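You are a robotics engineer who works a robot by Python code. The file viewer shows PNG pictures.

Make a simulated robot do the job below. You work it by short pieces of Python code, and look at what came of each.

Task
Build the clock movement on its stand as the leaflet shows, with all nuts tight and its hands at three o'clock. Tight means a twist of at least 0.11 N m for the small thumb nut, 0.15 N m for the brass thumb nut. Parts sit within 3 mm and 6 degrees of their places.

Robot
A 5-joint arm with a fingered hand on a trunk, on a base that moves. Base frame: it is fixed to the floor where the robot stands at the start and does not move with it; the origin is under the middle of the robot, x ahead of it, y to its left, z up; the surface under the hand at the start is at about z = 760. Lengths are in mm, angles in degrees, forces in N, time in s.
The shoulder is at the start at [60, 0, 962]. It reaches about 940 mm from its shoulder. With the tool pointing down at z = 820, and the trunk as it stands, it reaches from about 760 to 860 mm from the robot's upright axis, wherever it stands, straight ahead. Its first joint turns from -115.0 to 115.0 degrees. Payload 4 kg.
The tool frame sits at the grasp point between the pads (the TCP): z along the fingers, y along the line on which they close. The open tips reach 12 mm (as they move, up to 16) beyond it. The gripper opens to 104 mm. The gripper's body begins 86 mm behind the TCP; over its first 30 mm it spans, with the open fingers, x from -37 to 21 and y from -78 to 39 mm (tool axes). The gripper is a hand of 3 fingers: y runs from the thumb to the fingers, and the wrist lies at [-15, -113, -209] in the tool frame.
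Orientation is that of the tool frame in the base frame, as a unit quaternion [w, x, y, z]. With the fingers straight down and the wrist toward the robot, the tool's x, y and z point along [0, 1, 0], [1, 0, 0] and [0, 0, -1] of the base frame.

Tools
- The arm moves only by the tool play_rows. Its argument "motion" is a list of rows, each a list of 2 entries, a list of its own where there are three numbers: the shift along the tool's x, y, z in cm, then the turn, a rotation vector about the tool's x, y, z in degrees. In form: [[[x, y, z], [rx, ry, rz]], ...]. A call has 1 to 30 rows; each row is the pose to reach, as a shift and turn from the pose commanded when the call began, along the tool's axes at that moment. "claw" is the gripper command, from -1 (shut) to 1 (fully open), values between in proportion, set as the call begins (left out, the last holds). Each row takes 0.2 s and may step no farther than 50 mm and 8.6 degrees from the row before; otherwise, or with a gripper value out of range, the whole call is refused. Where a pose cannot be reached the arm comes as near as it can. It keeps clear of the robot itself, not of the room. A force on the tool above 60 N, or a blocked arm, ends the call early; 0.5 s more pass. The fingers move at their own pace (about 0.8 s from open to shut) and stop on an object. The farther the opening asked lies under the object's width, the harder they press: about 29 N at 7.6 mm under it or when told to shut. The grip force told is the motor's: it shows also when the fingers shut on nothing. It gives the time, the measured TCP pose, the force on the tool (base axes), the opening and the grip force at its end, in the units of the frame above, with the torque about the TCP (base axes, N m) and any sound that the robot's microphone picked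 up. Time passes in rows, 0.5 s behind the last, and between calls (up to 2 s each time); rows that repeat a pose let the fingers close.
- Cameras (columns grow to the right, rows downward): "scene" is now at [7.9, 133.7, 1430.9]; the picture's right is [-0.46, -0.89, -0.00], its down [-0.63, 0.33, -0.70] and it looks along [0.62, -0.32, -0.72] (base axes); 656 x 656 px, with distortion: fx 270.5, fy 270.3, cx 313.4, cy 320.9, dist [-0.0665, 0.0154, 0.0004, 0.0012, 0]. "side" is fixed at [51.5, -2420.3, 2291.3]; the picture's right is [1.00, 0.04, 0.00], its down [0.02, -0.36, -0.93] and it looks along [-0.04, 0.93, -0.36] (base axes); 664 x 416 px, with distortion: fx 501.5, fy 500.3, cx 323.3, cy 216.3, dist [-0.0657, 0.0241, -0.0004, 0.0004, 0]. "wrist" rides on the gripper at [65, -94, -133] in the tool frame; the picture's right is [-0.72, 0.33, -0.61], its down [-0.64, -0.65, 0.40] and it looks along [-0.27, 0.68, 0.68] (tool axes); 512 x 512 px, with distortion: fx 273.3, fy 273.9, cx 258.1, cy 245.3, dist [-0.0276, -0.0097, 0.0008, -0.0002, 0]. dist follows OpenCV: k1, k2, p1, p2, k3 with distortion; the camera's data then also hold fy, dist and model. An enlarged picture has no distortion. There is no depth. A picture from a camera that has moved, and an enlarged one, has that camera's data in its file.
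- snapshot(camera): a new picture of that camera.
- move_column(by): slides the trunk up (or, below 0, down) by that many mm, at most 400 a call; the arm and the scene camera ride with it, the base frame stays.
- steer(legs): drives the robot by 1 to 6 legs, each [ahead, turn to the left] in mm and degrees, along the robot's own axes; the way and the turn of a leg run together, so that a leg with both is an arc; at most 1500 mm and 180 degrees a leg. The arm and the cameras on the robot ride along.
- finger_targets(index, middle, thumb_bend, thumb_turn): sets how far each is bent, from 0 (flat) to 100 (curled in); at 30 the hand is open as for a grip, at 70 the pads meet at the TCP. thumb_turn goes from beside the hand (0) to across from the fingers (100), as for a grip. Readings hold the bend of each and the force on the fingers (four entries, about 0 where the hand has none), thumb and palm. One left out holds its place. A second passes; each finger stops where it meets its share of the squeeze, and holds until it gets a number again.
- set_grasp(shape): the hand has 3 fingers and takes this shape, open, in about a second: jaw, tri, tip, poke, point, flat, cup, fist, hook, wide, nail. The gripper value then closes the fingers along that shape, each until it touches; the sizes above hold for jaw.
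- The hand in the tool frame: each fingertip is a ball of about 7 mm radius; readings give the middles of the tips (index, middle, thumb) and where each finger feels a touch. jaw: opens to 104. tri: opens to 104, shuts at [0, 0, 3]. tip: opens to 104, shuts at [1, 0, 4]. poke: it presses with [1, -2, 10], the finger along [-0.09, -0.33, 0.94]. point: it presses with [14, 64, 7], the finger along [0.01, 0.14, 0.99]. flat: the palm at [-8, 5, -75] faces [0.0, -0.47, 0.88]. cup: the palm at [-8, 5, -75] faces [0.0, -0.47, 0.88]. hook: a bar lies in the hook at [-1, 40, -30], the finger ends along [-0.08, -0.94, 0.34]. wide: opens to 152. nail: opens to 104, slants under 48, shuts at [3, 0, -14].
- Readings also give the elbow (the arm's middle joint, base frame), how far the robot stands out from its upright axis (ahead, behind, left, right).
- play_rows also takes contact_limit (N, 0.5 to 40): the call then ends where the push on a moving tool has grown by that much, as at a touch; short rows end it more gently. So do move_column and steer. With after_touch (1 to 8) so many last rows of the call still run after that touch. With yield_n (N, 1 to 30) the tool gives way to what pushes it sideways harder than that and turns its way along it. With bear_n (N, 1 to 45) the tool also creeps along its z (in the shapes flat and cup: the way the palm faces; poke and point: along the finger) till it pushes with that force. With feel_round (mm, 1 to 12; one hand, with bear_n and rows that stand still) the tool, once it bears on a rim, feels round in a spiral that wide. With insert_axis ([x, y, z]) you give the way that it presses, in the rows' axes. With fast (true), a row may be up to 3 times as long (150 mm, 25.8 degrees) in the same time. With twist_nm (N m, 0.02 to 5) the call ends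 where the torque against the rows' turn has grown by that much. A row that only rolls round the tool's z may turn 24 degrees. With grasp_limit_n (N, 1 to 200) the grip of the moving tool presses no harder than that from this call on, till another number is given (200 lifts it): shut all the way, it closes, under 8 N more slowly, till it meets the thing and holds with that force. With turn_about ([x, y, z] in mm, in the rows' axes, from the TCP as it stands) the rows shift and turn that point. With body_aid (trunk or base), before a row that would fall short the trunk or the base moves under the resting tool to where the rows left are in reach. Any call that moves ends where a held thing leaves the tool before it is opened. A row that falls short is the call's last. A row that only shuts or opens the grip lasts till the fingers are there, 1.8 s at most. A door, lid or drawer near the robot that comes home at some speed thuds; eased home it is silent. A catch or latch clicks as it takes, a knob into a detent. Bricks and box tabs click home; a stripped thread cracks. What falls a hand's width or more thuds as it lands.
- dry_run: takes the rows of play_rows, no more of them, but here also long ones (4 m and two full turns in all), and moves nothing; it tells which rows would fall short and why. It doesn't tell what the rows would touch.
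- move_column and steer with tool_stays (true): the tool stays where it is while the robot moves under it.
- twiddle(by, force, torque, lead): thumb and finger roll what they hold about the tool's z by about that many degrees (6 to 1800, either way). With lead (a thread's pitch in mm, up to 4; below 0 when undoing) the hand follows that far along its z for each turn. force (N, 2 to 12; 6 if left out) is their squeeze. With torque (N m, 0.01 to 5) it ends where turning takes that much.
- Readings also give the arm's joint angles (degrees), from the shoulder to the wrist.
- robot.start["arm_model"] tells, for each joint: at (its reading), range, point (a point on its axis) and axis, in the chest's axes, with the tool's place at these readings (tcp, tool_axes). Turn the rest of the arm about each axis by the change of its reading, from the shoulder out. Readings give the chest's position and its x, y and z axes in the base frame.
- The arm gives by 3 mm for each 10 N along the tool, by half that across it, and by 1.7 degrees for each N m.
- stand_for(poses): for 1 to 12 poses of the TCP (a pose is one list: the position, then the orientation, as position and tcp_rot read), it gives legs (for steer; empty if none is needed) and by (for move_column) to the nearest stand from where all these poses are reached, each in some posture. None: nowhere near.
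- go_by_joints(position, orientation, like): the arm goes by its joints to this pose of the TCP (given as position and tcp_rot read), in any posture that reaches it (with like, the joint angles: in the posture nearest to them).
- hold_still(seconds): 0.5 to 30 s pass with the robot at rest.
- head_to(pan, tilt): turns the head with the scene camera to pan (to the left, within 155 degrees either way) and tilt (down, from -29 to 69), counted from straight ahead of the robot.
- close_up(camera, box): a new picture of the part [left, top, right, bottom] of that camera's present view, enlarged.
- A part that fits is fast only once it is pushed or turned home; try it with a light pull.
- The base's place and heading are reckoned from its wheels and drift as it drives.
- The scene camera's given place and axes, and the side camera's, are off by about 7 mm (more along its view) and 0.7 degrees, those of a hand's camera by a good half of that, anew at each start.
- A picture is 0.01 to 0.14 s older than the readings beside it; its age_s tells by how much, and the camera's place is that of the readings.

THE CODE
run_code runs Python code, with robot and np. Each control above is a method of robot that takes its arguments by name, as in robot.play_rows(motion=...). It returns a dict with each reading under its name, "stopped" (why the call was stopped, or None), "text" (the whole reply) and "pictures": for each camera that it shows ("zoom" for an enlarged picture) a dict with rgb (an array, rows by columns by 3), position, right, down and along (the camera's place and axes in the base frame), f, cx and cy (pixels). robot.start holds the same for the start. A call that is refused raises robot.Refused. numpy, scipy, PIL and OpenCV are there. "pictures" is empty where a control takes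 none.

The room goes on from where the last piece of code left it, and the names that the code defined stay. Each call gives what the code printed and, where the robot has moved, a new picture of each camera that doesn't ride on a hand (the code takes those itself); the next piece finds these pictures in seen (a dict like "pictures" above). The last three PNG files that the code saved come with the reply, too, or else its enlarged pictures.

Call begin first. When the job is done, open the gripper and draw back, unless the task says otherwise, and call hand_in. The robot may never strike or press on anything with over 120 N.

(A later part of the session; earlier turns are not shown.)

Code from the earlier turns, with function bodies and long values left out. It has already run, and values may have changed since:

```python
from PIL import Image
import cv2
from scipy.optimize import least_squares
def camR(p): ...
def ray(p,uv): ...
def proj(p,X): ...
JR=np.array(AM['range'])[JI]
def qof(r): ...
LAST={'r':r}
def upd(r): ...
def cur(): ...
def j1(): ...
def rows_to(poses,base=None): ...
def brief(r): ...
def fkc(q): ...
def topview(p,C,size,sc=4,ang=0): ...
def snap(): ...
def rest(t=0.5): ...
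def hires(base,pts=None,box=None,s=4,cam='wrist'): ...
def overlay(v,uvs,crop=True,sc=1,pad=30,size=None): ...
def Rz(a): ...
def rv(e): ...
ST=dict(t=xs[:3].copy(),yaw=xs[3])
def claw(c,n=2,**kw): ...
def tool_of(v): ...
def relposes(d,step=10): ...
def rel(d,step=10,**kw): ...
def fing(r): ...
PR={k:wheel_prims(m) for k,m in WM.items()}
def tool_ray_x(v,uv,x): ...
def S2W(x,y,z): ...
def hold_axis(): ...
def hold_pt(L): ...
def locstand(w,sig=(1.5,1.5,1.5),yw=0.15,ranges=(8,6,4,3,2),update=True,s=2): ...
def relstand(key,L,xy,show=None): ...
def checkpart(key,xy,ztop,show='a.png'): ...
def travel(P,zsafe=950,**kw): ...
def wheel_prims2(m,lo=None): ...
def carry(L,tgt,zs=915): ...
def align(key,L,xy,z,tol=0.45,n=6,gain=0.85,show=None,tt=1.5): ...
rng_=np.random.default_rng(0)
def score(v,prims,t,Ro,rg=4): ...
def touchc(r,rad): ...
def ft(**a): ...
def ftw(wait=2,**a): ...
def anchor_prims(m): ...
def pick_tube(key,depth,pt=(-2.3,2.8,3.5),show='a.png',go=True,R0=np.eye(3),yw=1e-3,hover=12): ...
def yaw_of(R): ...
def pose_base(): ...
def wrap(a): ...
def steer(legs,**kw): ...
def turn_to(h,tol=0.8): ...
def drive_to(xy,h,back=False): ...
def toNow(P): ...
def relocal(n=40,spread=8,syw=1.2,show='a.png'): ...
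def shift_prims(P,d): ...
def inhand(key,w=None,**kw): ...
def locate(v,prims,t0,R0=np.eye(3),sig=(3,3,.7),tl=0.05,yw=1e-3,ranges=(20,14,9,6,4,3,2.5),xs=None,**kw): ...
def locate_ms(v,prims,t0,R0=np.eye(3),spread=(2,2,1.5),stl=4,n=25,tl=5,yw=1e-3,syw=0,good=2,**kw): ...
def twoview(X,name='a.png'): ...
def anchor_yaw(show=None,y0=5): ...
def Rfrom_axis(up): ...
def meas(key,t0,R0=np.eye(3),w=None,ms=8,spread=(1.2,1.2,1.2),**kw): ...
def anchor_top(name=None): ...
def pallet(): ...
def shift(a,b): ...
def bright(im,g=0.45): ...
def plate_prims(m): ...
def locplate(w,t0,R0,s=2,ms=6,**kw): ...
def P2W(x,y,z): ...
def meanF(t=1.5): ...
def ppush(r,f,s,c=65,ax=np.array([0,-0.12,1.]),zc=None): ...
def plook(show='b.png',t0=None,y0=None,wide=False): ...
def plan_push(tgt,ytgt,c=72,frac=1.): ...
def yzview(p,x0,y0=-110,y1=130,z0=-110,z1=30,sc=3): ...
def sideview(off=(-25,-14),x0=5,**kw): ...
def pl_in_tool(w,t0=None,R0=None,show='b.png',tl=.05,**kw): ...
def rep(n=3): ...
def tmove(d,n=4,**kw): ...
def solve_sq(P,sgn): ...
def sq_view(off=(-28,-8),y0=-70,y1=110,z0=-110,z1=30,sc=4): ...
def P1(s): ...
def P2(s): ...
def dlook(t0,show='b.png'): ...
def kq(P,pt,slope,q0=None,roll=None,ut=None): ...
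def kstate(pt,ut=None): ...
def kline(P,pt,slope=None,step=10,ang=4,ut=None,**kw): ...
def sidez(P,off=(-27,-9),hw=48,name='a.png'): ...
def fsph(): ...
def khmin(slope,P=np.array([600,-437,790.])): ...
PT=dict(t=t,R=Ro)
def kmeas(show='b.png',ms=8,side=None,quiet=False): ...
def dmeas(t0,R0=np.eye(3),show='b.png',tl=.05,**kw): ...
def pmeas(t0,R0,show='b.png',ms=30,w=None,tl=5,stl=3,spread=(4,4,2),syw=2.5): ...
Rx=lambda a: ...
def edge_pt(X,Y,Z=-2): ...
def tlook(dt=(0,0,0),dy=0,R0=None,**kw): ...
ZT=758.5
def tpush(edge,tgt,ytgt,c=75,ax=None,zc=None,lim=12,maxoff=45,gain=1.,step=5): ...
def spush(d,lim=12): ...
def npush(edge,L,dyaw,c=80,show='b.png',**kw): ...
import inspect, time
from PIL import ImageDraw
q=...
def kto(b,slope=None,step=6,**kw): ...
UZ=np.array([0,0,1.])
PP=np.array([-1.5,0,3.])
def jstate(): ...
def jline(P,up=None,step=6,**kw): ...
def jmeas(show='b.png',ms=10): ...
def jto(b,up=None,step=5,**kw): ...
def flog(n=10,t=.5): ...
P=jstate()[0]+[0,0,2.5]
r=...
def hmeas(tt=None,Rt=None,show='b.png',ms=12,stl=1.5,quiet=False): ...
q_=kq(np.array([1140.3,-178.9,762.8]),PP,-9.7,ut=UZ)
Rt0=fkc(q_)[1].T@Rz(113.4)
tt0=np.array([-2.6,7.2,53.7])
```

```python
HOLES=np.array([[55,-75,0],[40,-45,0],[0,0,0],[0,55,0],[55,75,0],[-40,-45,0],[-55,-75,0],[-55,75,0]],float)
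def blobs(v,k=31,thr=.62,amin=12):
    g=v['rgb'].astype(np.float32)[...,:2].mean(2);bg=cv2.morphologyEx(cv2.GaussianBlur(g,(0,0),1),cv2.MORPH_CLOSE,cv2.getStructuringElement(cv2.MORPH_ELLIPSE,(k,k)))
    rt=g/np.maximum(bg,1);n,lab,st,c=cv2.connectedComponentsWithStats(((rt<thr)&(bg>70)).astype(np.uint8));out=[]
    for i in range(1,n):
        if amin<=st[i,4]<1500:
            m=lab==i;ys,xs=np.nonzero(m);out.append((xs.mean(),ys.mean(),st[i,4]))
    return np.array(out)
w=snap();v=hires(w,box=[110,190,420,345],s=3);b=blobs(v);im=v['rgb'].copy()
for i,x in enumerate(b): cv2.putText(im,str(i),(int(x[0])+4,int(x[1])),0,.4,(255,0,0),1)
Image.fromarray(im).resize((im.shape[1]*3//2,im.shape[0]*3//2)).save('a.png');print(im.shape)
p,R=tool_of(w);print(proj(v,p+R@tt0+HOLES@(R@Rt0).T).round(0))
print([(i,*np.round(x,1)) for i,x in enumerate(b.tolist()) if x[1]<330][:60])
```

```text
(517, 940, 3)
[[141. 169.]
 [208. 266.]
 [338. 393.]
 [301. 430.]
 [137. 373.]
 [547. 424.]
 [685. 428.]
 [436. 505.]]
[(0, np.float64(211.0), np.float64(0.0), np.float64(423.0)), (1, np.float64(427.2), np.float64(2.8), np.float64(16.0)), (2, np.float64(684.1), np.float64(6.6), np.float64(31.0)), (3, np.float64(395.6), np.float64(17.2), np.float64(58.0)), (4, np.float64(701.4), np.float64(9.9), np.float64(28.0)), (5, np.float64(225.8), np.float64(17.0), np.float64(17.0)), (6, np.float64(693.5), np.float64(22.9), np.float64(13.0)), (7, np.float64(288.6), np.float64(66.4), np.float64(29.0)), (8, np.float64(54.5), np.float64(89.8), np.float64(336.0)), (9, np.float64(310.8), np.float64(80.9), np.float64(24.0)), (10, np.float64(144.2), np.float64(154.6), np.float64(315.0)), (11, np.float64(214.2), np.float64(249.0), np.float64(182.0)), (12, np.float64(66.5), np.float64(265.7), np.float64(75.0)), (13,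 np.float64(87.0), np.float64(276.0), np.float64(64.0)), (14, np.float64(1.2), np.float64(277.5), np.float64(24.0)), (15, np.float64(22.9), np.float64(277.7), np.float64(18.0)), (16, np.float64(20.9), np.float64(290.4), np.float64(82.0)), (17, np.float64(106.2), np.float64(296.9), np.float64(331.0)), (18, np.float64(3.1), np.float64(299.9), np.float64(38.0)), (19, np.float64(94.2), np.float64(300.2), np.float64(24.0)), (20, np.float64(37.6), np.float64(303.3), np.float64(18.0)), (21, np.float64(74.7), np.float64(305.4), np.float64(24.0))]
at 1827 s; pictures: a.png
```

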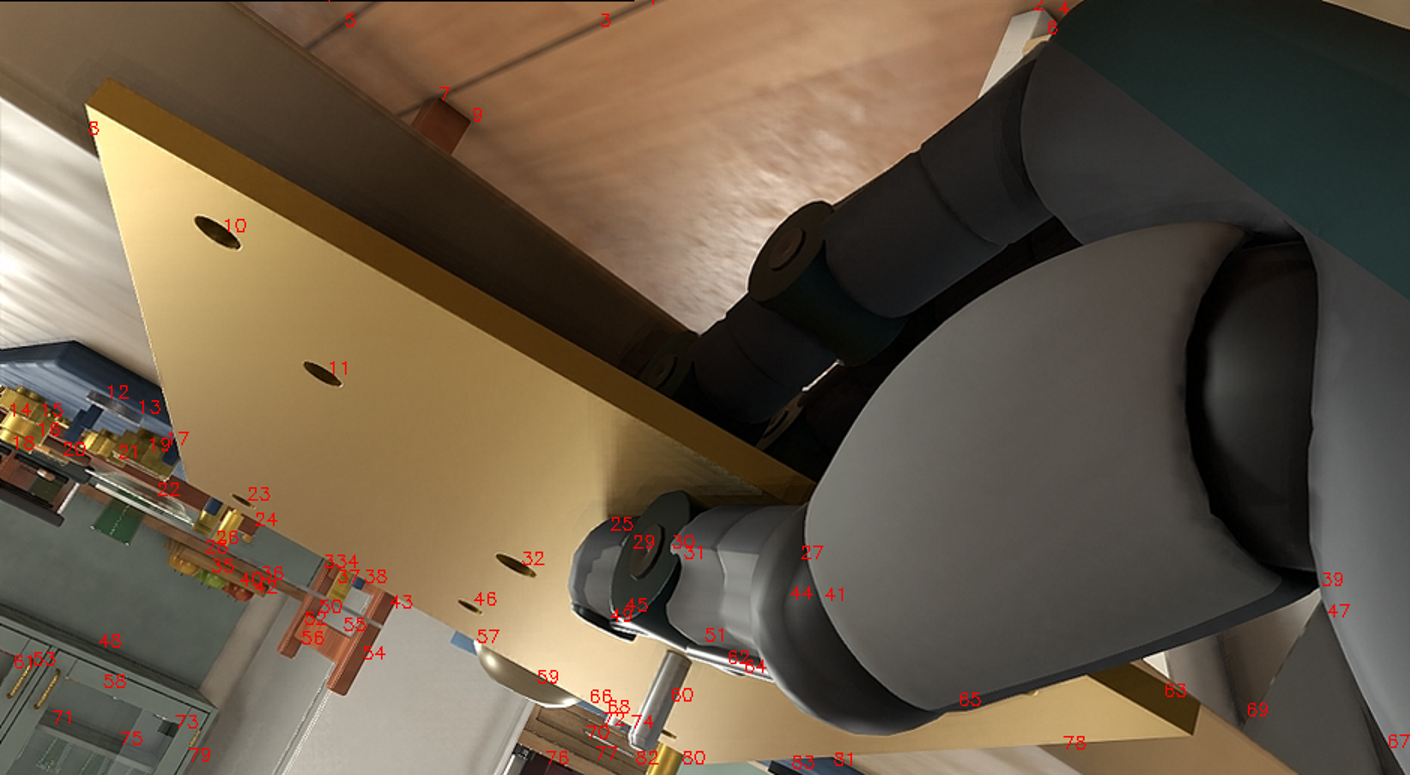

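```python
def holefit(v,t0,R0,ids=(0,1,2,3,4),ntry=3000,sp=(3,3,3,3,3,3)):
    b=blobs(v)[:,:2];H=HOLES[list(ids)];o=v['position'];Rc=camR(v)
    def pr(x):
        X=(x[:3]+H@(rv(x[3:])@R0).T-o)@Rc;return X[:,:2]/X[:,2:]*v['f']+[v['cx'],v['cy']]
    xp=np.r_[t0,0,0,0];seen={};
    for k in range(ntry):
        x=xp+rng_.normal(size=6)*np.array(sp)*(k>0)*(.3 if k%2 else 1);u=pr(x);D=np.linalg.norm(u[:,None]-b[None],axis=2);m=tuple(D.argmin(1));e=np.minimum(D.min(1),25).sum()
        if len(set(m))==len(m) and e<seen.get(m,(1e9,))[0]: seen[m]=(e,x)
    best=None
    for m,(e,x) in sorted(seen.items(),key=lambda a:a[1][0])[:25]:
        s=least_squares(lambda x:np.r_[(pr(x)-b[list(m)]).ravel()/.6,(x-xp)/np.array([6,6,6,8,8,8.])],x,loss='cauchy',f_scale=2)
        if best is None or s.cost<best[0]: best=(s.cost,s.x,np.linalg.norm(pr(s.x)-b[list(m)],axis=1))
    return best[1][:3],rv(best[1][3:])@R0,best[2]
def hmeas(tt=None,Rt=None,show='b.png',quiet=False,box=[110,190,420,345],ntry=1200):
    w=snap();p,R=tool_of(w);tt=PT['tt'] if tt is None else tt;Rt=PT['Rt'] if Rt is None else Rt
    v=hires(w,box=box,s=3);t,Ro,e=holefit(v,p+R@tt,R@Rt,ntry=ntry)
    t,Ro,info=locate_ms(v,PR['plate'],t,Ro,n=4,spread=(.5,.5,.3),stl=.3,syw=.3,tl=2,yw=2,sig=(3,3,3),ranges=(4,3,2))
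    if show: Image.fromarray(overlay(v,info['uv'],size=900)[:560]).save(show)
    ok=info['score']>.55 and np.sort(e)[3]<2.5
    if ok:
        PT.update(t=t,R=Ro,tt=R.T@(t-p),Rt=R.T@Ro,v=v,w=w);PT['pp']=(PP-PT['tt'])@PT['Rt']
    n=R.T@Ro[:,2];yt=R.T@Ro[:,1]
    if not quiet: print('plate' if ok else 'BADFIT',t.round(1),'yaw %.1f'%yaw_of(Ro),'tilt',np.degrees(np.arcsin(Ro[:2,2])).round(1),'fit',info['score'],e.round(1),'| pp',((PP-R.T@(t-p))@(R.T@Ro)).round(1),'| in tool',(R.T@(t-p)).round(1),'n',np.degrees(np.arcsin(n[[0,2]])).round(1),'yaw %.1f'%np.degrees(np.arcsin(yt[0])),[np.round(a,1).tolist() for a in jstate()])
    return ok
hmeas(np.array([-3.,11,54]),rv(np.array([-4.,0,0]))@Rt0,ntry=6000);flog(2,2);hmeas()
```

```text
plate [1089.9 -186.5  774.7] yaw 114.2 tilt [6.1 4.8] fit 0.81 [0.2 0.2 0.2 0.5 0.2] | pp [-13.5 -49.4  -2.3] | in tool [-1.7 11.5 53. ] n [-4.6 15.4] yaw -15.3 [[1139.6, -179.0, 767.4], -22.0, 186.0]
1829.0 [6.8, 6.5, 4.0] [-10.0, 8.8, 4.4] [0.8, -7.1, 2.4] ff [25.3, 10.5, 28.3, 0.0] gf 28.9 F [0.2, 1.0, -7.6] touch [[6.7, 2.0, 5.8], [-11.3, 5.1, 8.3], [1.5, -2.0, 0.8]]
1831.0 [6.8, 6.5, 4.0] [-12.1, 9.7, 4.0] [0.8, -7.1, 2.4] ff [23.9, 12.5, 29.3, 0.0] gf 28.8 F [0.1, -0.1, -8.2] touch [[5.8, 1.6, 4.6], [-14.7, 5.0, 8.8], [1.0, -3.4, 0.5]]
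plate [1089.8 -186.   773.6] yaw 113.7 tilt [5.5 4.3] fit 0.79 [0.2 0.2 0.1 0.3 0.1] | pp [-13.8 -49.3  -2. ] | in tool [-0.9 12.2 52.8] n [-5. 16.] yaw -14.7 [[1139.7, -179.1, 767.1], -22.0, 186.1]
at 1831 s; pictures: scene, side, b.png
```

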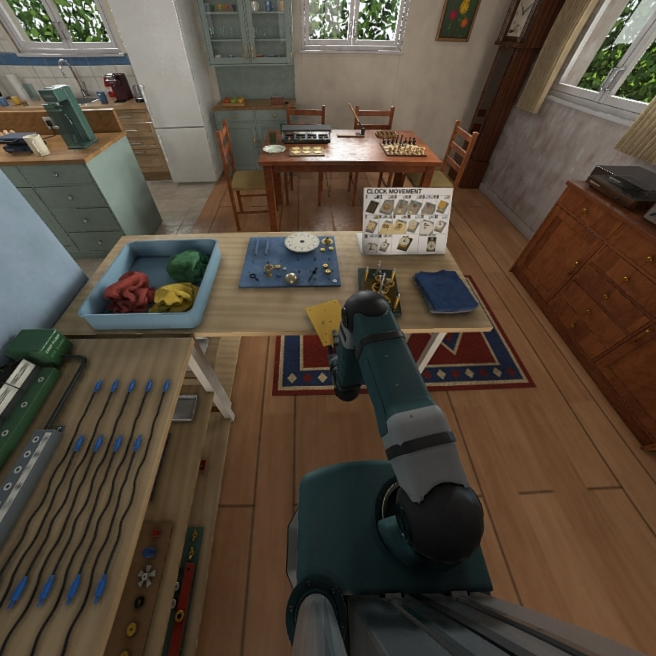

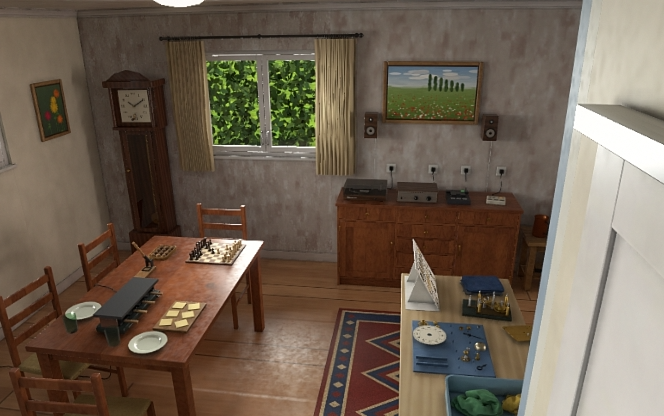

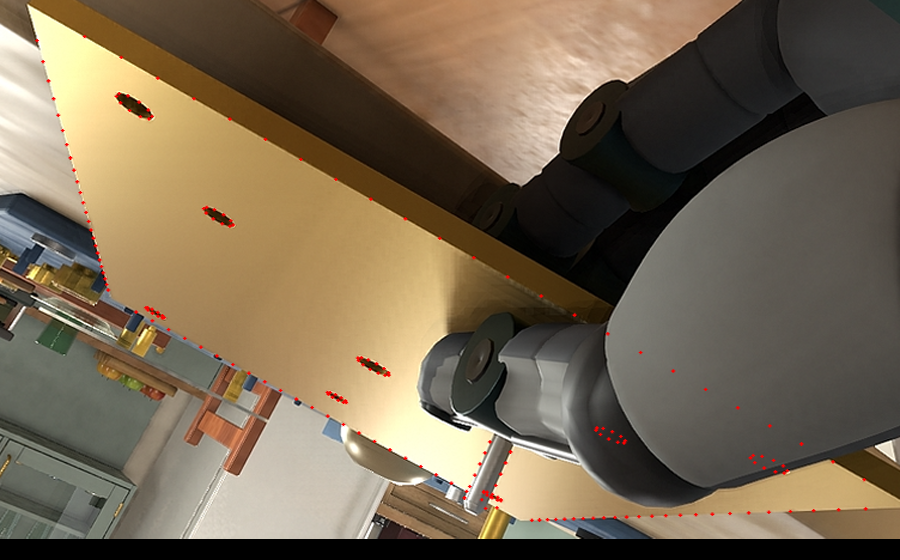

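```python
flog(1,6);hmeas()
v=PT['v'];p,R=tool_of(PT['w'])
for nm,uv,xx in [('DIP',(668,372),14),('PIP',(787,247),14),('PIPout',(820,203),10),('midPIP',(785,420),-3),('thumbIP',(648,550),9)]:
    o,d=ray(v,np.array(uv)/1.5);o=R.T@(o-p);d=R.T@d;print(nm,(o+d*(xx-o[0])/d[0]).round(1))
s=robot.snapshot(camera='scene')['pictures']['scene']
z=hires(dict(s),box=[270,200,520,350],s=3,cam='scene')
C=np.array([950,30,ZT]);im,f=topview(z,C,800,sc=1.25);im=Image.fromarray(im.astype(np.uint8));d=ImageDraw.Draw(im)
for x in range(600,1351,100):
    yy=(x-C[0])*1.25+499.5;d.line([(0,yy),(1000,yy)],fill='red');d.text((2,yy-11),str(x),fill='yellow')
for y in range(-300,431,100):
    xx=(y-C[1])*1.25+499.5;d.line([(xx,0),(xx,1000)],fill='red');d.text((xx+2,2),str(y),fill='yellow')
im.save('a.png')
```

```text
1837.0 [5.8, 5.5, 3.9] [-12.1, 9.7, 4.0] [0.6, -6.7, 3.1] ff [24.8, 11.6, 28.8, 0.0] gf 28.6 F [0.1, 0.2, -7.6] touch [[5.9, 2.0, 5.1], [-13.6, 4.3, 9.0], [0.3, -2.6, 0.8]]
plate [1089.8 -186.1  773.3] yaw 113.1 tilt [5.4 4.3] fit 0.81 [0.2 0.3 0.1 0.5 0.2] | pp [-13.3 -49.4  -2. ] | in tool [-0.9 12.3 52.7] n [-5.1 16.2] yaw -14.1 [[1139.7, -179.3, 766.9], -22.0, 186.1]
DIP [14.  14.8 -7.1]
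PIP [ 14.   29.8 -25.8]
PIPout [ 10.   46.5 -22.6]
midPIP [ -3.   17.3 -12.8]
thumbIP [  9.  -14.4 -12.8]
at 1837 s; pictures: scene, side, b.png, a.png
```

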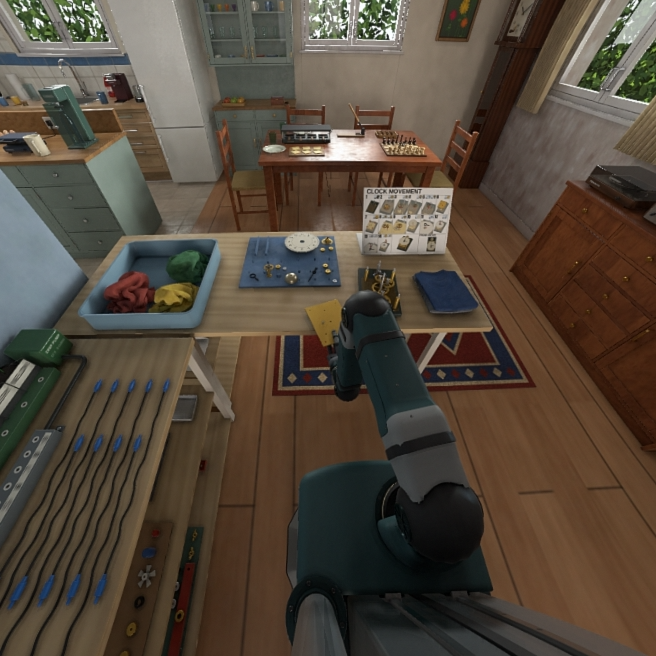

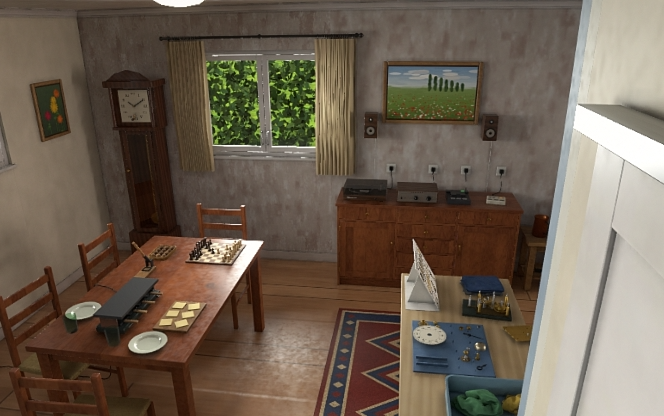

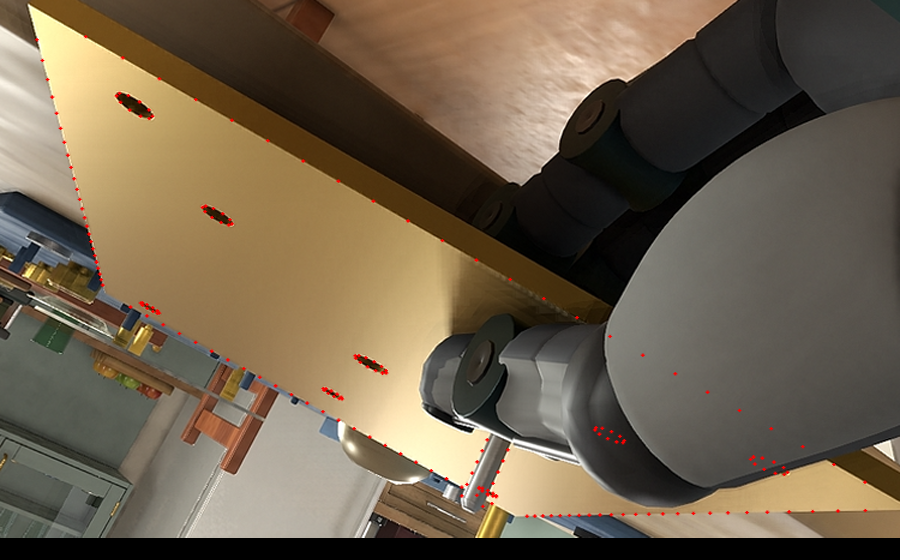

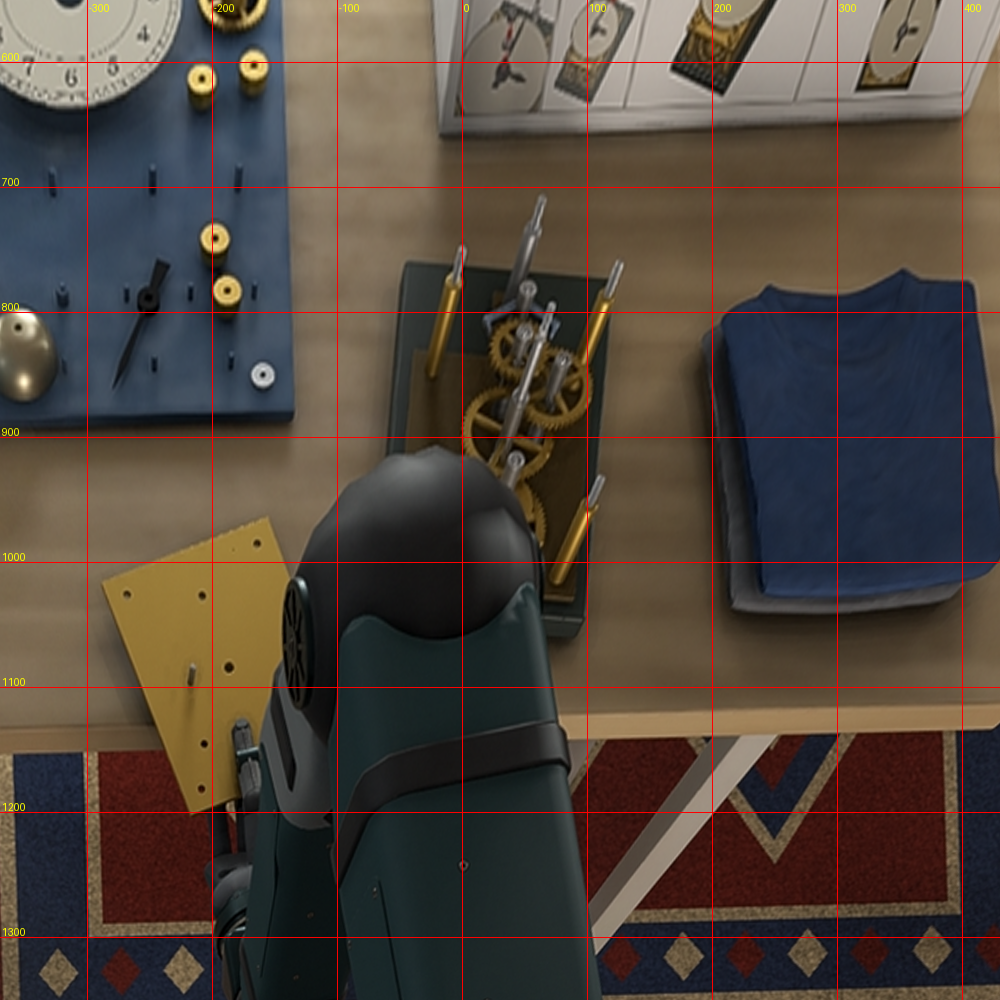

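```python
P=jstate()[0]
r=jline(P+[0,0,20],17,step=3);flog(1,.5);hmeas(show=None)
r=jline(P+[0,0,85],17,step=6);flog(1,.5);hmeas(show=None)
r=jline([1070,-215,852],17,step=7);flog(1,.5);hmeas()
```

```text
1839.1 [5.8, 5.5, 3.9] [-12.1, 9.7, 4.0] [0.1, -7.1, 1.5] ff [25.9, 10.9, 28.9, 0.1] gf 28.8 F [-0.6, 0.4, -8.1] touch [[5.3, 2.2, 5.1], [-14.1, 4.7, 7.8], [0.6, -2.9, 1.0]]
plate [1087.7 -185.9  790.6] yaw 112.8 tilt [0.9 3.9] fit 0.81 [0.  0.  0.1 0.3 0.1] | pp [-13.3 -49.5  -2. ] | in tool [-0.8 12.5 52.7] n [-4.6 16.3] yaw -14.0 [[1138.2, -178.6, 786.8], -17.7, 186.1]
1842.3 [5.8, 5.5, 3.9] [-8.6, 7.9, 4.1] [-0.9, -6.7, 1.9] ff [24.4, 11.9, 28.2, 0.0] gf 29.0 F [1.1, -0.3, -7.2] touch [[6.3, 2.1, 5.1], [-11.5, 4.9, 8.0], [0.0, -1.9, 0.5]]
plate [1090.3 -187.2  853.9] yaw 112.7 tilt [0.3 2.4] fit 0.76 [0.  0.1 0.2 0.3 0.1] | pp [-13.  -49.8  -1.9] | in tool [-1.1 12.7 52.9] n [-5.9 16.3] yaw -13.8 [[1141.1, -179.9, 852.3], -16.9, 186.4]
1845.5 [4.9, 5.8, 4.0] [-10.2, 7.9, 3.4] [-0.1, -6.6, 2.9] ff [25.4, 10.9, 28.5, 0.1] gf 28.9 F [0.4, 0.1, -8.8] touch [[4.8, 1.6, 4.6], [-10.9, 3.9, 6.9], [-0.4, -2.9, 0.8]]
plate [1021.1 -223.3  854.4] yaw 115.1 tilt [-0.2  3.7] fit 0.81 [0.1 0.1 0.1 0.2 0.1] | pp [-13.1 -49.7  -2.1] | in tool [-1.5 12.6 52.9] n [-4.4 16.5] yaw -14.5 [[1071.2, -214.8, 852.8], -16.9, 188.2]
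at 1846 s; pictures: scene, side, b.png
```

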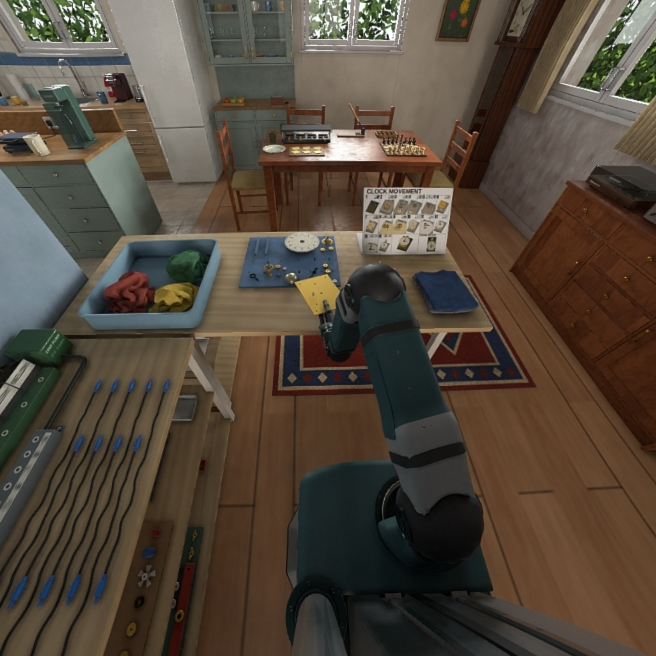

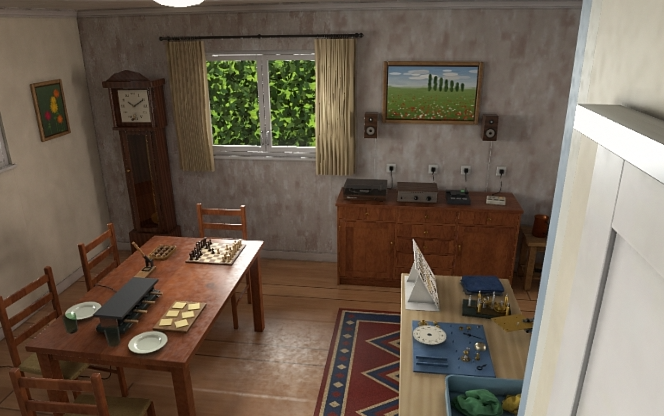

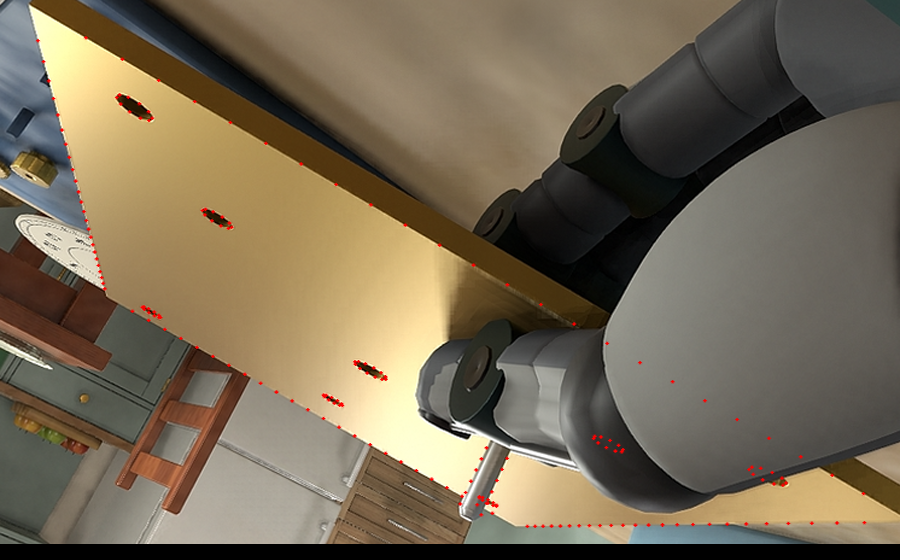

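```python
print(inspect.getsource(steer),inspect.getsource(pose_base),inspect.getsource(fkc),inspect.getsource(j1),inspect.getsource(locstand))
print(pose_base())
r=upd(robot.steer(legs=[[0,12]],tool_stays=True));brief(r);print(pose_base(),jstate(),j1());flog(1,.5)
```

```text
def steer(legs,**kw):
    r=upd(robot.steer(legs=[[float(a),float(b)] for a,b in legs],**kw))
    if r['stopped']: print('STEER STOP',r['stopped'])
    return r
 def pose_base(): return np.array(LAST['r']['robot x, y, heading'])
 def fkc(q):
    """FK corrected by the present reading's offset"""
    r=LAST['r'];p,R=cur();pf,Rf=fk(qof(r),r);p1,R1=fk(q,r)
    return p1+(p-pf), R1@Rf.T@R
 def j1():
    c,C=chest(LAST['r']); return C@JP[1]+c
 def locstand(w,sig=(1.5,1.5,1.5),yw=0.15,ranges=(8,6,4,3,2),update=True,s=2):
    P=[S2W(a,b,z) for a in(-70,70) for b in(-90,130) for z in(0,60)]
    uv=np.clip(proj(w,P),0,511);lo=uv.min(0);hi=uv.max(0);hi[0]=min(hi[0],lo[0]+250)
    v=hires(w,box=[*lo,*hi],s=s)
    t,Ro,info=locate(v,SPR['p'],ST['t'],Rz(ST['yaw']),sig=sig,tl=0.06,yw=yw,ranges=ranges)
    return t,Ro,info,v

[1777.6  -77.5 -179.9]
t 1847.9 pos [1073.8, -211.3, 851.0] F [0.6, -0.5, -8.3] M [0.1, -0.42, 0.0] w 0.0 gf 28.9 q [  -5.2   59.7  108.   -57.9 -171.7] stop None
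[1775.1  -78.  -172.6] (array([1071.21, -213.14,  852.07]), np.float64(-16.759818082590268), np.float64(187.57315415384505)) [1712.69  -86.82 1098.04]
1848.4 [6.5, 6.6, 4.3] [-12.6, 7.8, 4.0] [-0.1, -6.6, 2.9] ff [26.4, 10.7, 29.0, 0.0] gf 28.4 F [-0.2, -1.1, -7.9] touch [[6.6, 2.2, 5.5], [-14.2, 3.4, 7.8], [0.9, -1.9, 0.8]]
at 1848 s; pictures: scene, side
```

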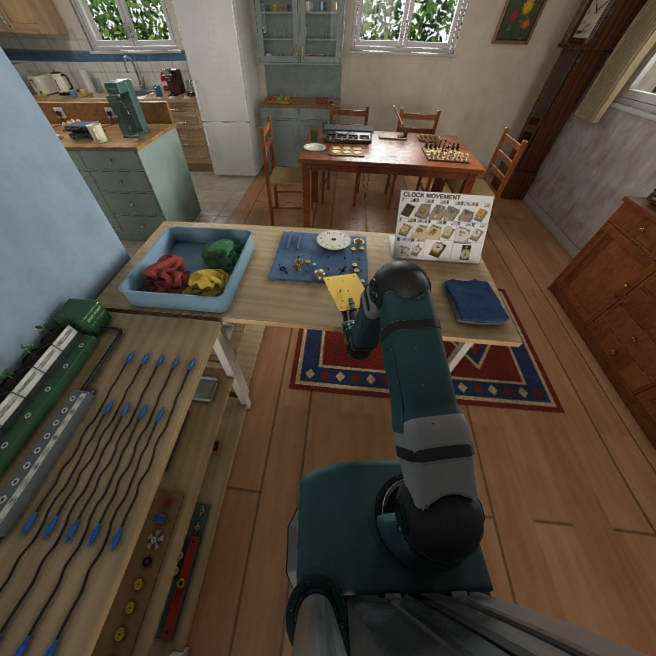

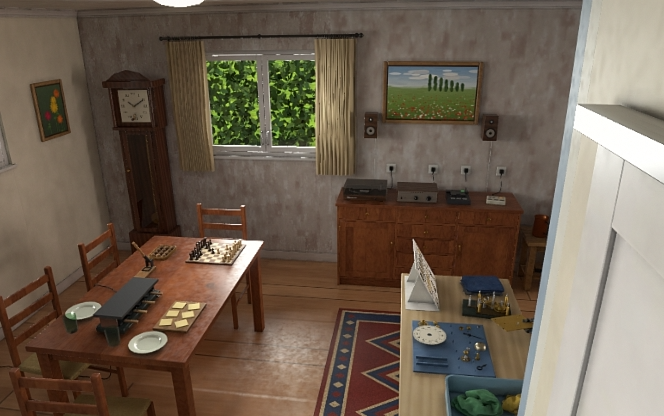

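```python
print(r['text'][:300])
for i in range(6):
    e=wrap(218-pose_base()[2])
    if abs(e)<1.5: break
    r=steer([[0,np.clip(e,-15,15)]],tool_stays=True);print(pose_base(),[np.round(a,1) for a in jstate()],qof(r),r['ft_force'],r['finger forces'],r['stopped'])
hmeas()
```

```text
clock: 1847.9
position: [1073.8, -211.3, 851.0]
tcp_rot: [0.485, -0.424, -0.42, 0.64]
ft_force: [0.6, -0.5, -8.3]
moment: [0.1, -0.42, 0.0]
grip_width: 0.0
grip_force: 28.9
shape: jaw
bend: [70.0, 70.0, 70.0, 100.0]
finger forces: [25.5, 10.9, 0.0, 0.0, 28.4, 0.0]
fingertips: [[4.9, 5.8, 4.0], [-10.
[1777.3  -79.5 -165. ] [array([1071. , -212.4,  851.2]), np.float64(-16.6), np.float64(186.8)] [   2.8   59.8  107.9  -57.7 -171.8] [0.4, -0.4, -8.2] [26.6, 10.4, 0.0, 0.0, 28.8, 0.1] None
[1777.   -80.1 -157.6] [array([1070.7, -212.9,  851.1]), np.float64(-16.6), np.float64(186.3)] [  10.9   59.9  107.7  -57.6 -172. ] [-0.3, 0.1, -8.4] [26.8, 10.3, 0.0, 0.1, 28.8, 0.0] None
[1777.3  -81.1 -150.7] [array([1071.8, -209.1,  850.8]), np.float64(-16.3), np.float64(185.4)] [  18.9   60.   107.3  -57.2 -172.2] [-0.3, 0.7, -7.6] [26.3, 10.4, 0.0, 0.0, 28.6, 0.0] None
[1777.6  -80.5 -142.4] [array([1071.6, -206. ,  849.7]), np.float64(-16.3), np.float64(184.7)] [  28.2   60.2  106.6  -56.6 -172.5] [-0.8, 0.8, -7.9] [26.1, 10.5, 0.0, 0.0, 28.5, 0.0] None
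plate [1019.9 -209.7  851.1] yaw 109.4 tilt [-0.4  2.4] fit 0.79 [0.1 0.2 0.3 0.3 0.1] | pp [-13.7 -49.7  -2.1] | in tool [ 0.8 12.5 53. ] n [-4.7 16.5] yaw -12.6 [[1071.6, -206.0, 849.7], -16.3, 184.7]
at 1857 s; pictures: scene, side, b.png
```

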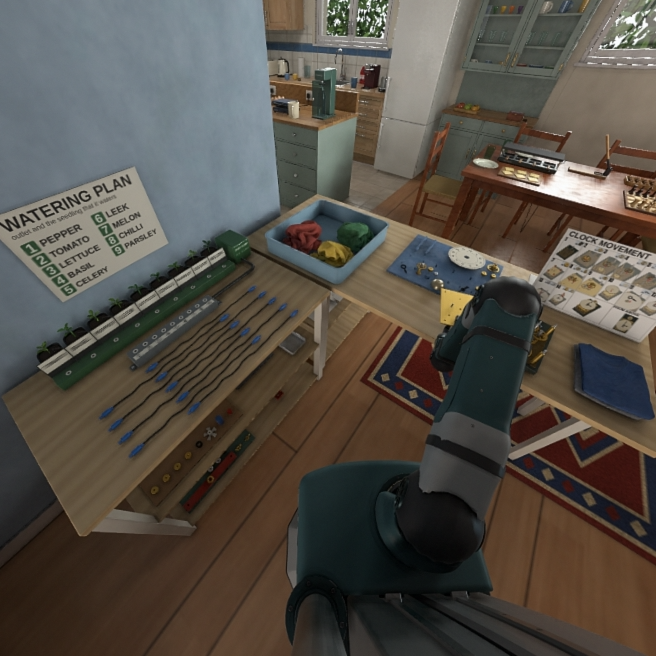

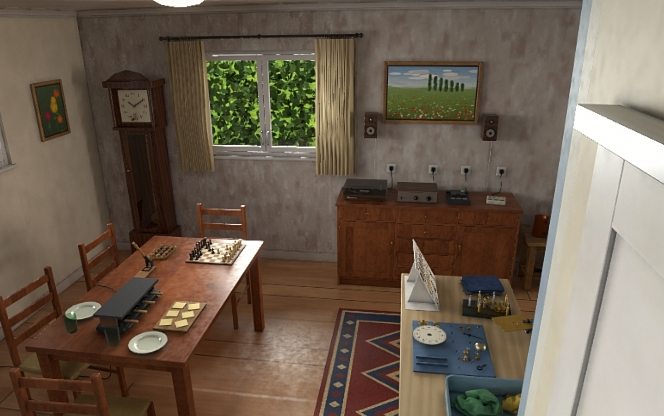

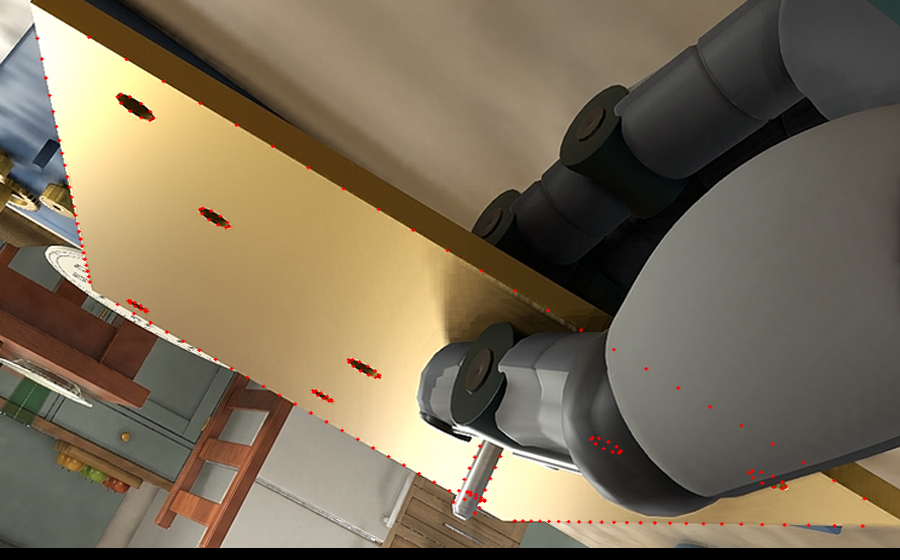

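```python
am=robot.start['arm_model'];print([ (j.get('range') if isinstance(j,dict) else j) for j in (am['joints'] if 'joints' in am else am.values())])
print(LAST['r']["joints allow a turn about the tool's z of"])
P=jstate()[0]
q=qof(LAST['r']);q2=q.copy();q2[4]=-174.2
print(robot.dry_run(motion=rows_to([fkc(q2)],cur()))['text'][:600])
```

```text
[[69.45, 21.22, 0.0, 81.24, 0.0, 40.63, -0.72], [[-112.0, 112.0], [-18.0, 155.0], [0.0, 0.0], [2.0, 147.0], [0.0, 0.0], [-115.0, 115.0], [-172.0, 172.0]], [[65.0, -0.4, -104.2], [65.6, -0.5, -4.2], [79.1, -35.0, 90.6], [122.7, -148.3, 298.2], [164.5, -259.6, 309.9], [246.9, -480.1, 257.3], [261.3, -519.4, 201.2]], [[-0.0059, 0.0005, -1.0], [0.9364, 0.3509, -0.0053], [0.0, 0.0, 0.0], [0.9364, 0.3509, -0.0053], [0.0, 0.0, 0.0], [0.9364, 0.3509, -0.0053], [0.2061, -0.5619, -0.8011]], [False, False, False, False, False, False, False], [299.0, -580.6, 47.4], [[0.9328, 0.3603, -0.0128], [0.3603, -0.9328, -0.0042], [-0.0135, -0.0007, -0.9999]]]
Traceback (most recent call last):
  File "code192", line 2, in <module>
    print(LAST['r']["joints allow a turn about the tool's z of"])
          ~~~~~~~~~^^^^^^^^^^^^^^^^^^^^^^^^^^^^^^^^^^^^^^^^^^^^^
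KeyError: "joints allow a turn about the tool's z of"
at 1857 s; pictures: none, as the robot has not moved
```

```python
JR=JR.copy();JR[4]=[-173.5,173.5];KROLL=-172.3
b0=pose_base()
for i in range(4):
    L=100-np.linalg.norm(pose_base()[:2]-b0[:2])
    if L<8: break
    r=steer([[min(L,50),0]],tool_stays=True);print(pose_base(),[np.round(a,1) for a in jstate()],qof(r),r['ft_force'],r['finger forces'],r['stopped'])
hmeas(show=None)
r=jline([1060,-205,945],16.8,step=8);brief(r);hmeas()
```

```text
[1770.9  -85.8 -142.5] [array([1072.5, -205.4,  849.5]), np.float64(-16.4), np.float64(184.3)] [  28.6   59.7  109.   -58.3 -172.6] [0.0, 0.0, -7.5] [26.2, 10.5, 0.0, 0.1, 28.6, 0.1] None
[1757.9  -91.  -142.5] [array([1070.6, -206.5,  847.9]), np.float64(-16.2), np.float64(183.8)] [  29.1   59.1  111.2  -59.9 -172.7] [0.0, 0.1, -8.9] [26.4, 10.4, 0.0, 0.0, 28.6, 0.0] None
[1745.6 -100.5 -142.6] [array([1072. , -208.8,  847.6]), np.float64(-16.0), np.float64(183.2)] [  29.5   58.7  113.1  -61.3 -172.3] [0.8, -0.1, -8.9] [26.3, 10.1, 0.0, 0.0, 28.4, 0.0] None
[1738.2 -108.7 -142.4] [array([1072.4, -209.1,  849.6]), np.float64(-16.1), np.float64(182.8)] [  30.    58.2  115.3  -62.8 -172.5] [-0.2, 0.8, -8.3] [26.2, 10.0, 0.0, 0.1, 28.3, 0.0] None
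plate [1021.4 -211.1  849.8] yaw 107.6 tilt [-1.   2.7] fit 0.77 [0.1 0.3 0.3 0.2 0.1] | pp [-13.8 -49.7  -2.1] | in tool [ 0.8 12.8 52.9] n [-4.3 16.9] yaw -12.7 [[1072.4, -209.1, 849.6], -16.1, 182.8]
t 1864.2 pos [1063.4, -203.1, 941.9] F [0.5, -0.5, -8.1] M [0.02, -0.41, -0.01] w 0.0 gf 29.0 q [  30.6   43.5  120.1  -53.8 -172.3] stop None
plate [1009.1 -206.   943.6] yaw 107.0 tilt [-0.5  2.9] fit 0.81 [0.2 0.5 0.3 0.1 0. ] | pp [-13.8 -49.7  -2.1] | in tool [ 0.9 12.9 52.9] n [-4.3 17. ] yaw -12.6 [[1060.6, -204.7, 942.9], -16.7, 182.1]
at 1864 s; pictures: scene, side, b.png
```

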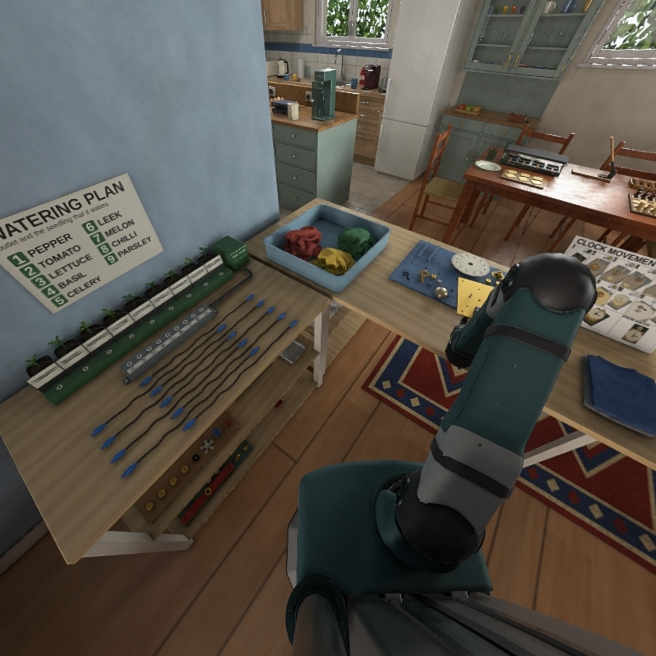

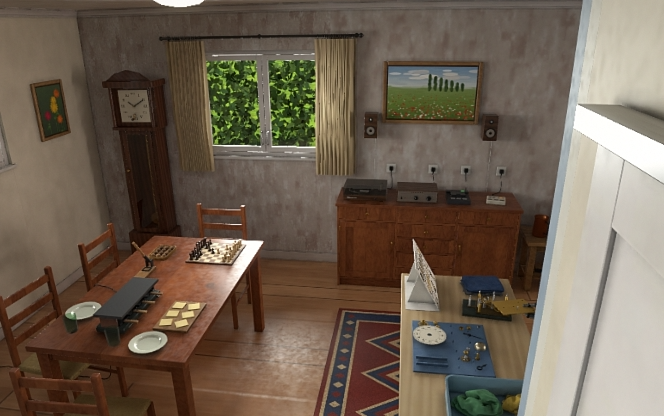

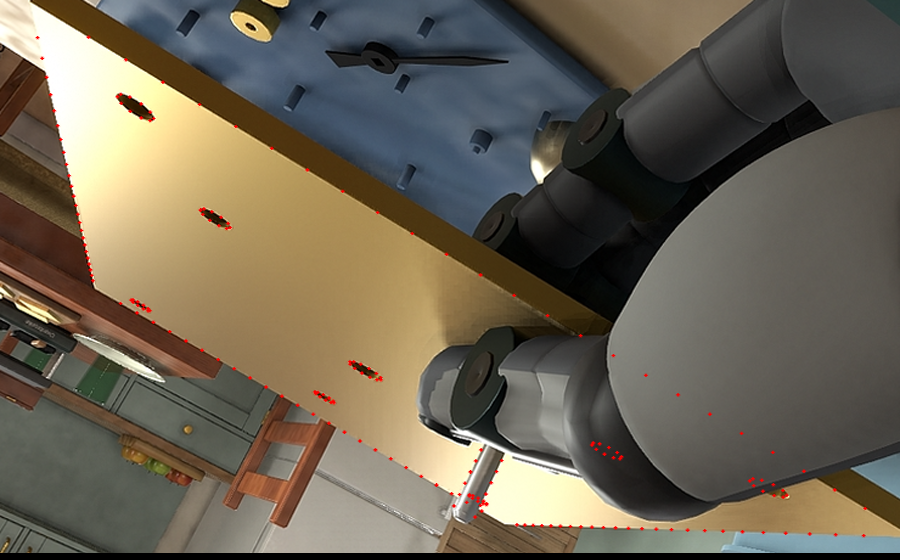

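```python
def yaw_pred():
    pp=PT['pp'];P=S2W(pp[0],pp[1],60);q=kq(P,PP,-16.8,ut=UZ);return yaw_of(fkc(q)[1]@PT['Rt'])-ST['yaw']
print(yaw_pred())
for i in range(9):
    if yaw_pred()<0.5: break
    r=steer([[40,0]],tool_stays=True);print(pose_base(),round(yaw_pred(),1),qof(r),r['ft_force'],r['finger forces'],r['stopped'])
hmeas(show=None)
r=jline([1010,-90,965],17,step=8);brief(r);hmeas(show=None);print(yaw_pred())
w=snap();Image.fromarray(w['rgb']).resize((900,900),Image.LANCZOS).save('c.png')
```

```text
4.5888273700127655
[1730.4 -118.2 -142.3] 4.0 [  31.1   43.   121.9  -55.1 -172.5] [0.0, -0.2, -8.3] [26.5, 10.2, 0.0, 0.0, 28.6, 0.0] None
[1720.6 -125.4 -142.1] 3.1 [  31.5   42.3  123.9  -56.4 -172.6] [-0.8, 0.4, -8.2] [26.4, 10.0, 0.1, 0.0, 28.4, 0.0] None
[1716.5 -128.  -142.4] 2.7 [  31.9   41.8  125.6  -57.6 -172.7] [0.4, -0.2, -7.6] [26.4, 9.7, 0.1, 0.1, 28.2, 0.0] None
[1701.7 -135.6 -142.5] 2.1 [  32.4   41.6  127.3  -59.4 -172.5] [-0.4, -0.6, -7.9] [26.4, 9.7, 0.0, 0.1, 28.1, 0.0] None
[1696.9 -145.6 -142.4] 1.3 [  32.8   41.1  129.   -60.5 -172.6] [0.3, -0.8, -7.8] [26.7, 9.6, 0.1, 0.0, 28.2, 0.0] None
[1689.1 -144.7 -142.4] 0.6 [  33.2   40.8  130.4  -61.7 -172.7] [-0.3, -0.4, -8.0] [26.2, 10.4, 0.0, 0.0, 28.4, 0.1] None
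[1681.6 -153.7 -142.5] 0.2 [  33.6   40.7  131.7  -63.2 -172.5] [0.1, -0.3, -7.6] [26.5, 9.7, 0.0, 0.1, 28.1, 0.1] None
plate [1013.5 -209.2  944. ] yaw 104.4 tilt [0.3 4.3] fit 0.8 [0.3 0.6 0.1 0.3 0.2] | pp [-13.8 -49.8  -2.3] | in tool [ 0.7 13.  53. ] n [-2.8 17.2] yaw -12.9 [[1065.1, -210.6, 941.8], -17.4, 179.3]
t 1874.9 pos [1011.8, -89.6, 964.2] F [-0.6, -0.1, -8.0] M [-0.09, -0.41, 0.02] w 0.0 gf 28.6 q [  44.8   39.9  121.4  -51.5 -172.2] stop None
plate [959.5 -78.4 966.8] yaw 91.6 tilt [0.2 3. ] fit 0.74 [0.2 0.4 0.2 0.  0. ] | pp [-13.8 -49.9  -2.2] | in tool [ 1.9 13.  53.1] n [-4.4 17.3] yaw -11.5 [[1008.7, -90.5, 965.3], -16.9, 168.0]
-0.9081540301416453
at 1875 s; pictures: scene, side, c.png
```

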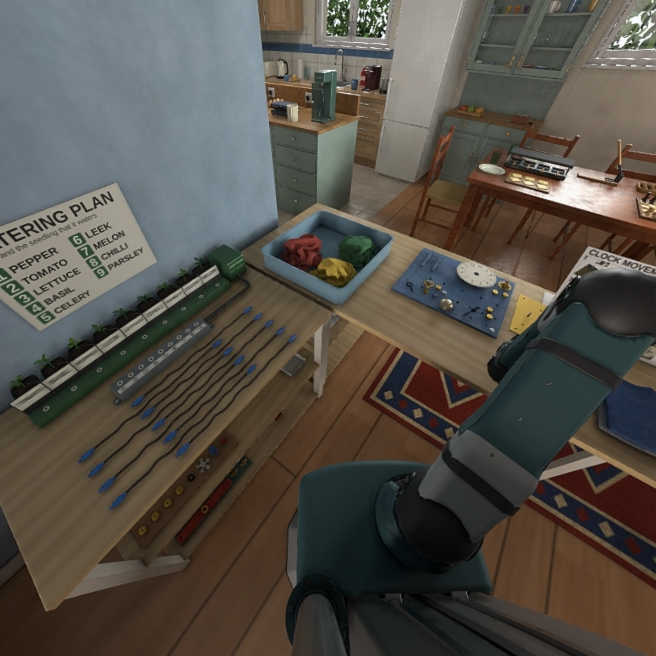

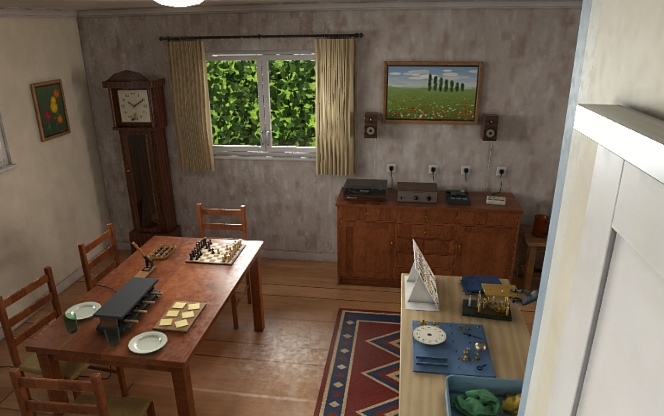

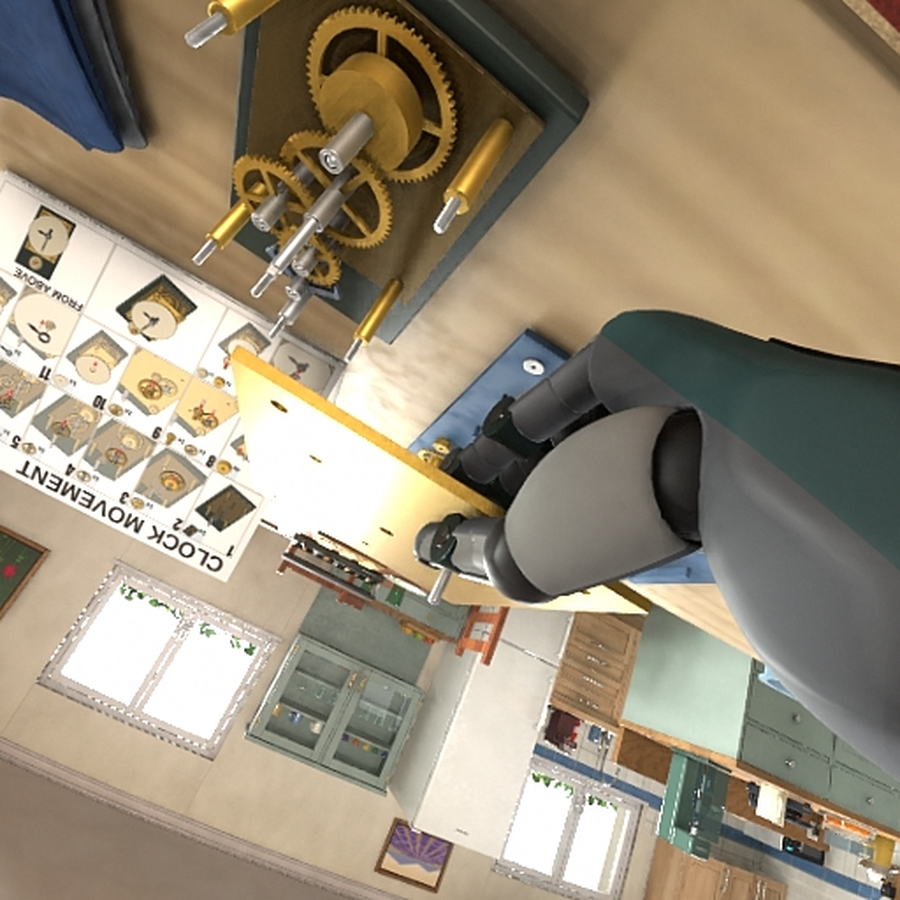

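```python
relocal(show='a.png')
def over(z,dxy=(0,0),up=None,step=6,**kw):
    """bring the plate's centre (underside) to stand (dxy,z)"""
    c=PT['tt']-4*PT['Rt'][:,2];up=-jstate()[1] if up is None else up
    r=kline(S2W(dxy[0],dxy[1],z),c,-up,step=step,ut=UZ,**kw);return r
r=over(175,up=17.5,step=8);brief(r);hmeas();print(yaw_pred())
w=snap();t,Ro,info,v=locstand(w,yw=.6,sig=(3,3,3));print(t,yaw_of(Ro),info['inl'],info['med']);Image.fromarray(overlay(v,info['uv'],size=800)).save('c.png')
```

```text
coarse [-6.41 13.95 -4.08] -1.210296382402987 0.57
stand [951.18  30.71 785.02] 84.10676263221232 0.72 0.38
t 1878.1 pos [1002.2, 11.4, 960.7] F [0.7, 0.1, -8.1] M [-0.15, -0.42, 0.01] w 0.0 gf 29.2 q [  53.5   43.6  114.4  -49.2 -172.5] stop None
BADFIT [946.   32.5 962.1] yaw 83.1 tilt [ 3.6 -0.8] fit 0.26 [ 0.5  3.6  0.4 54.8  0.3] | pp [-15.  -56.2   2.7] | in tool [ 1.8 16.6 58.7] n [-6.7 14.2] yaw -11.8 [[999.1, 11.0, 961.8], -17.7, 159.3]
-1.238712311945605
[952.16  30.78 785.4 ] 84.0714103305245 0.69 0.38
at 1878 s; pictures: scene, side, a.png, b.png, c.png
```

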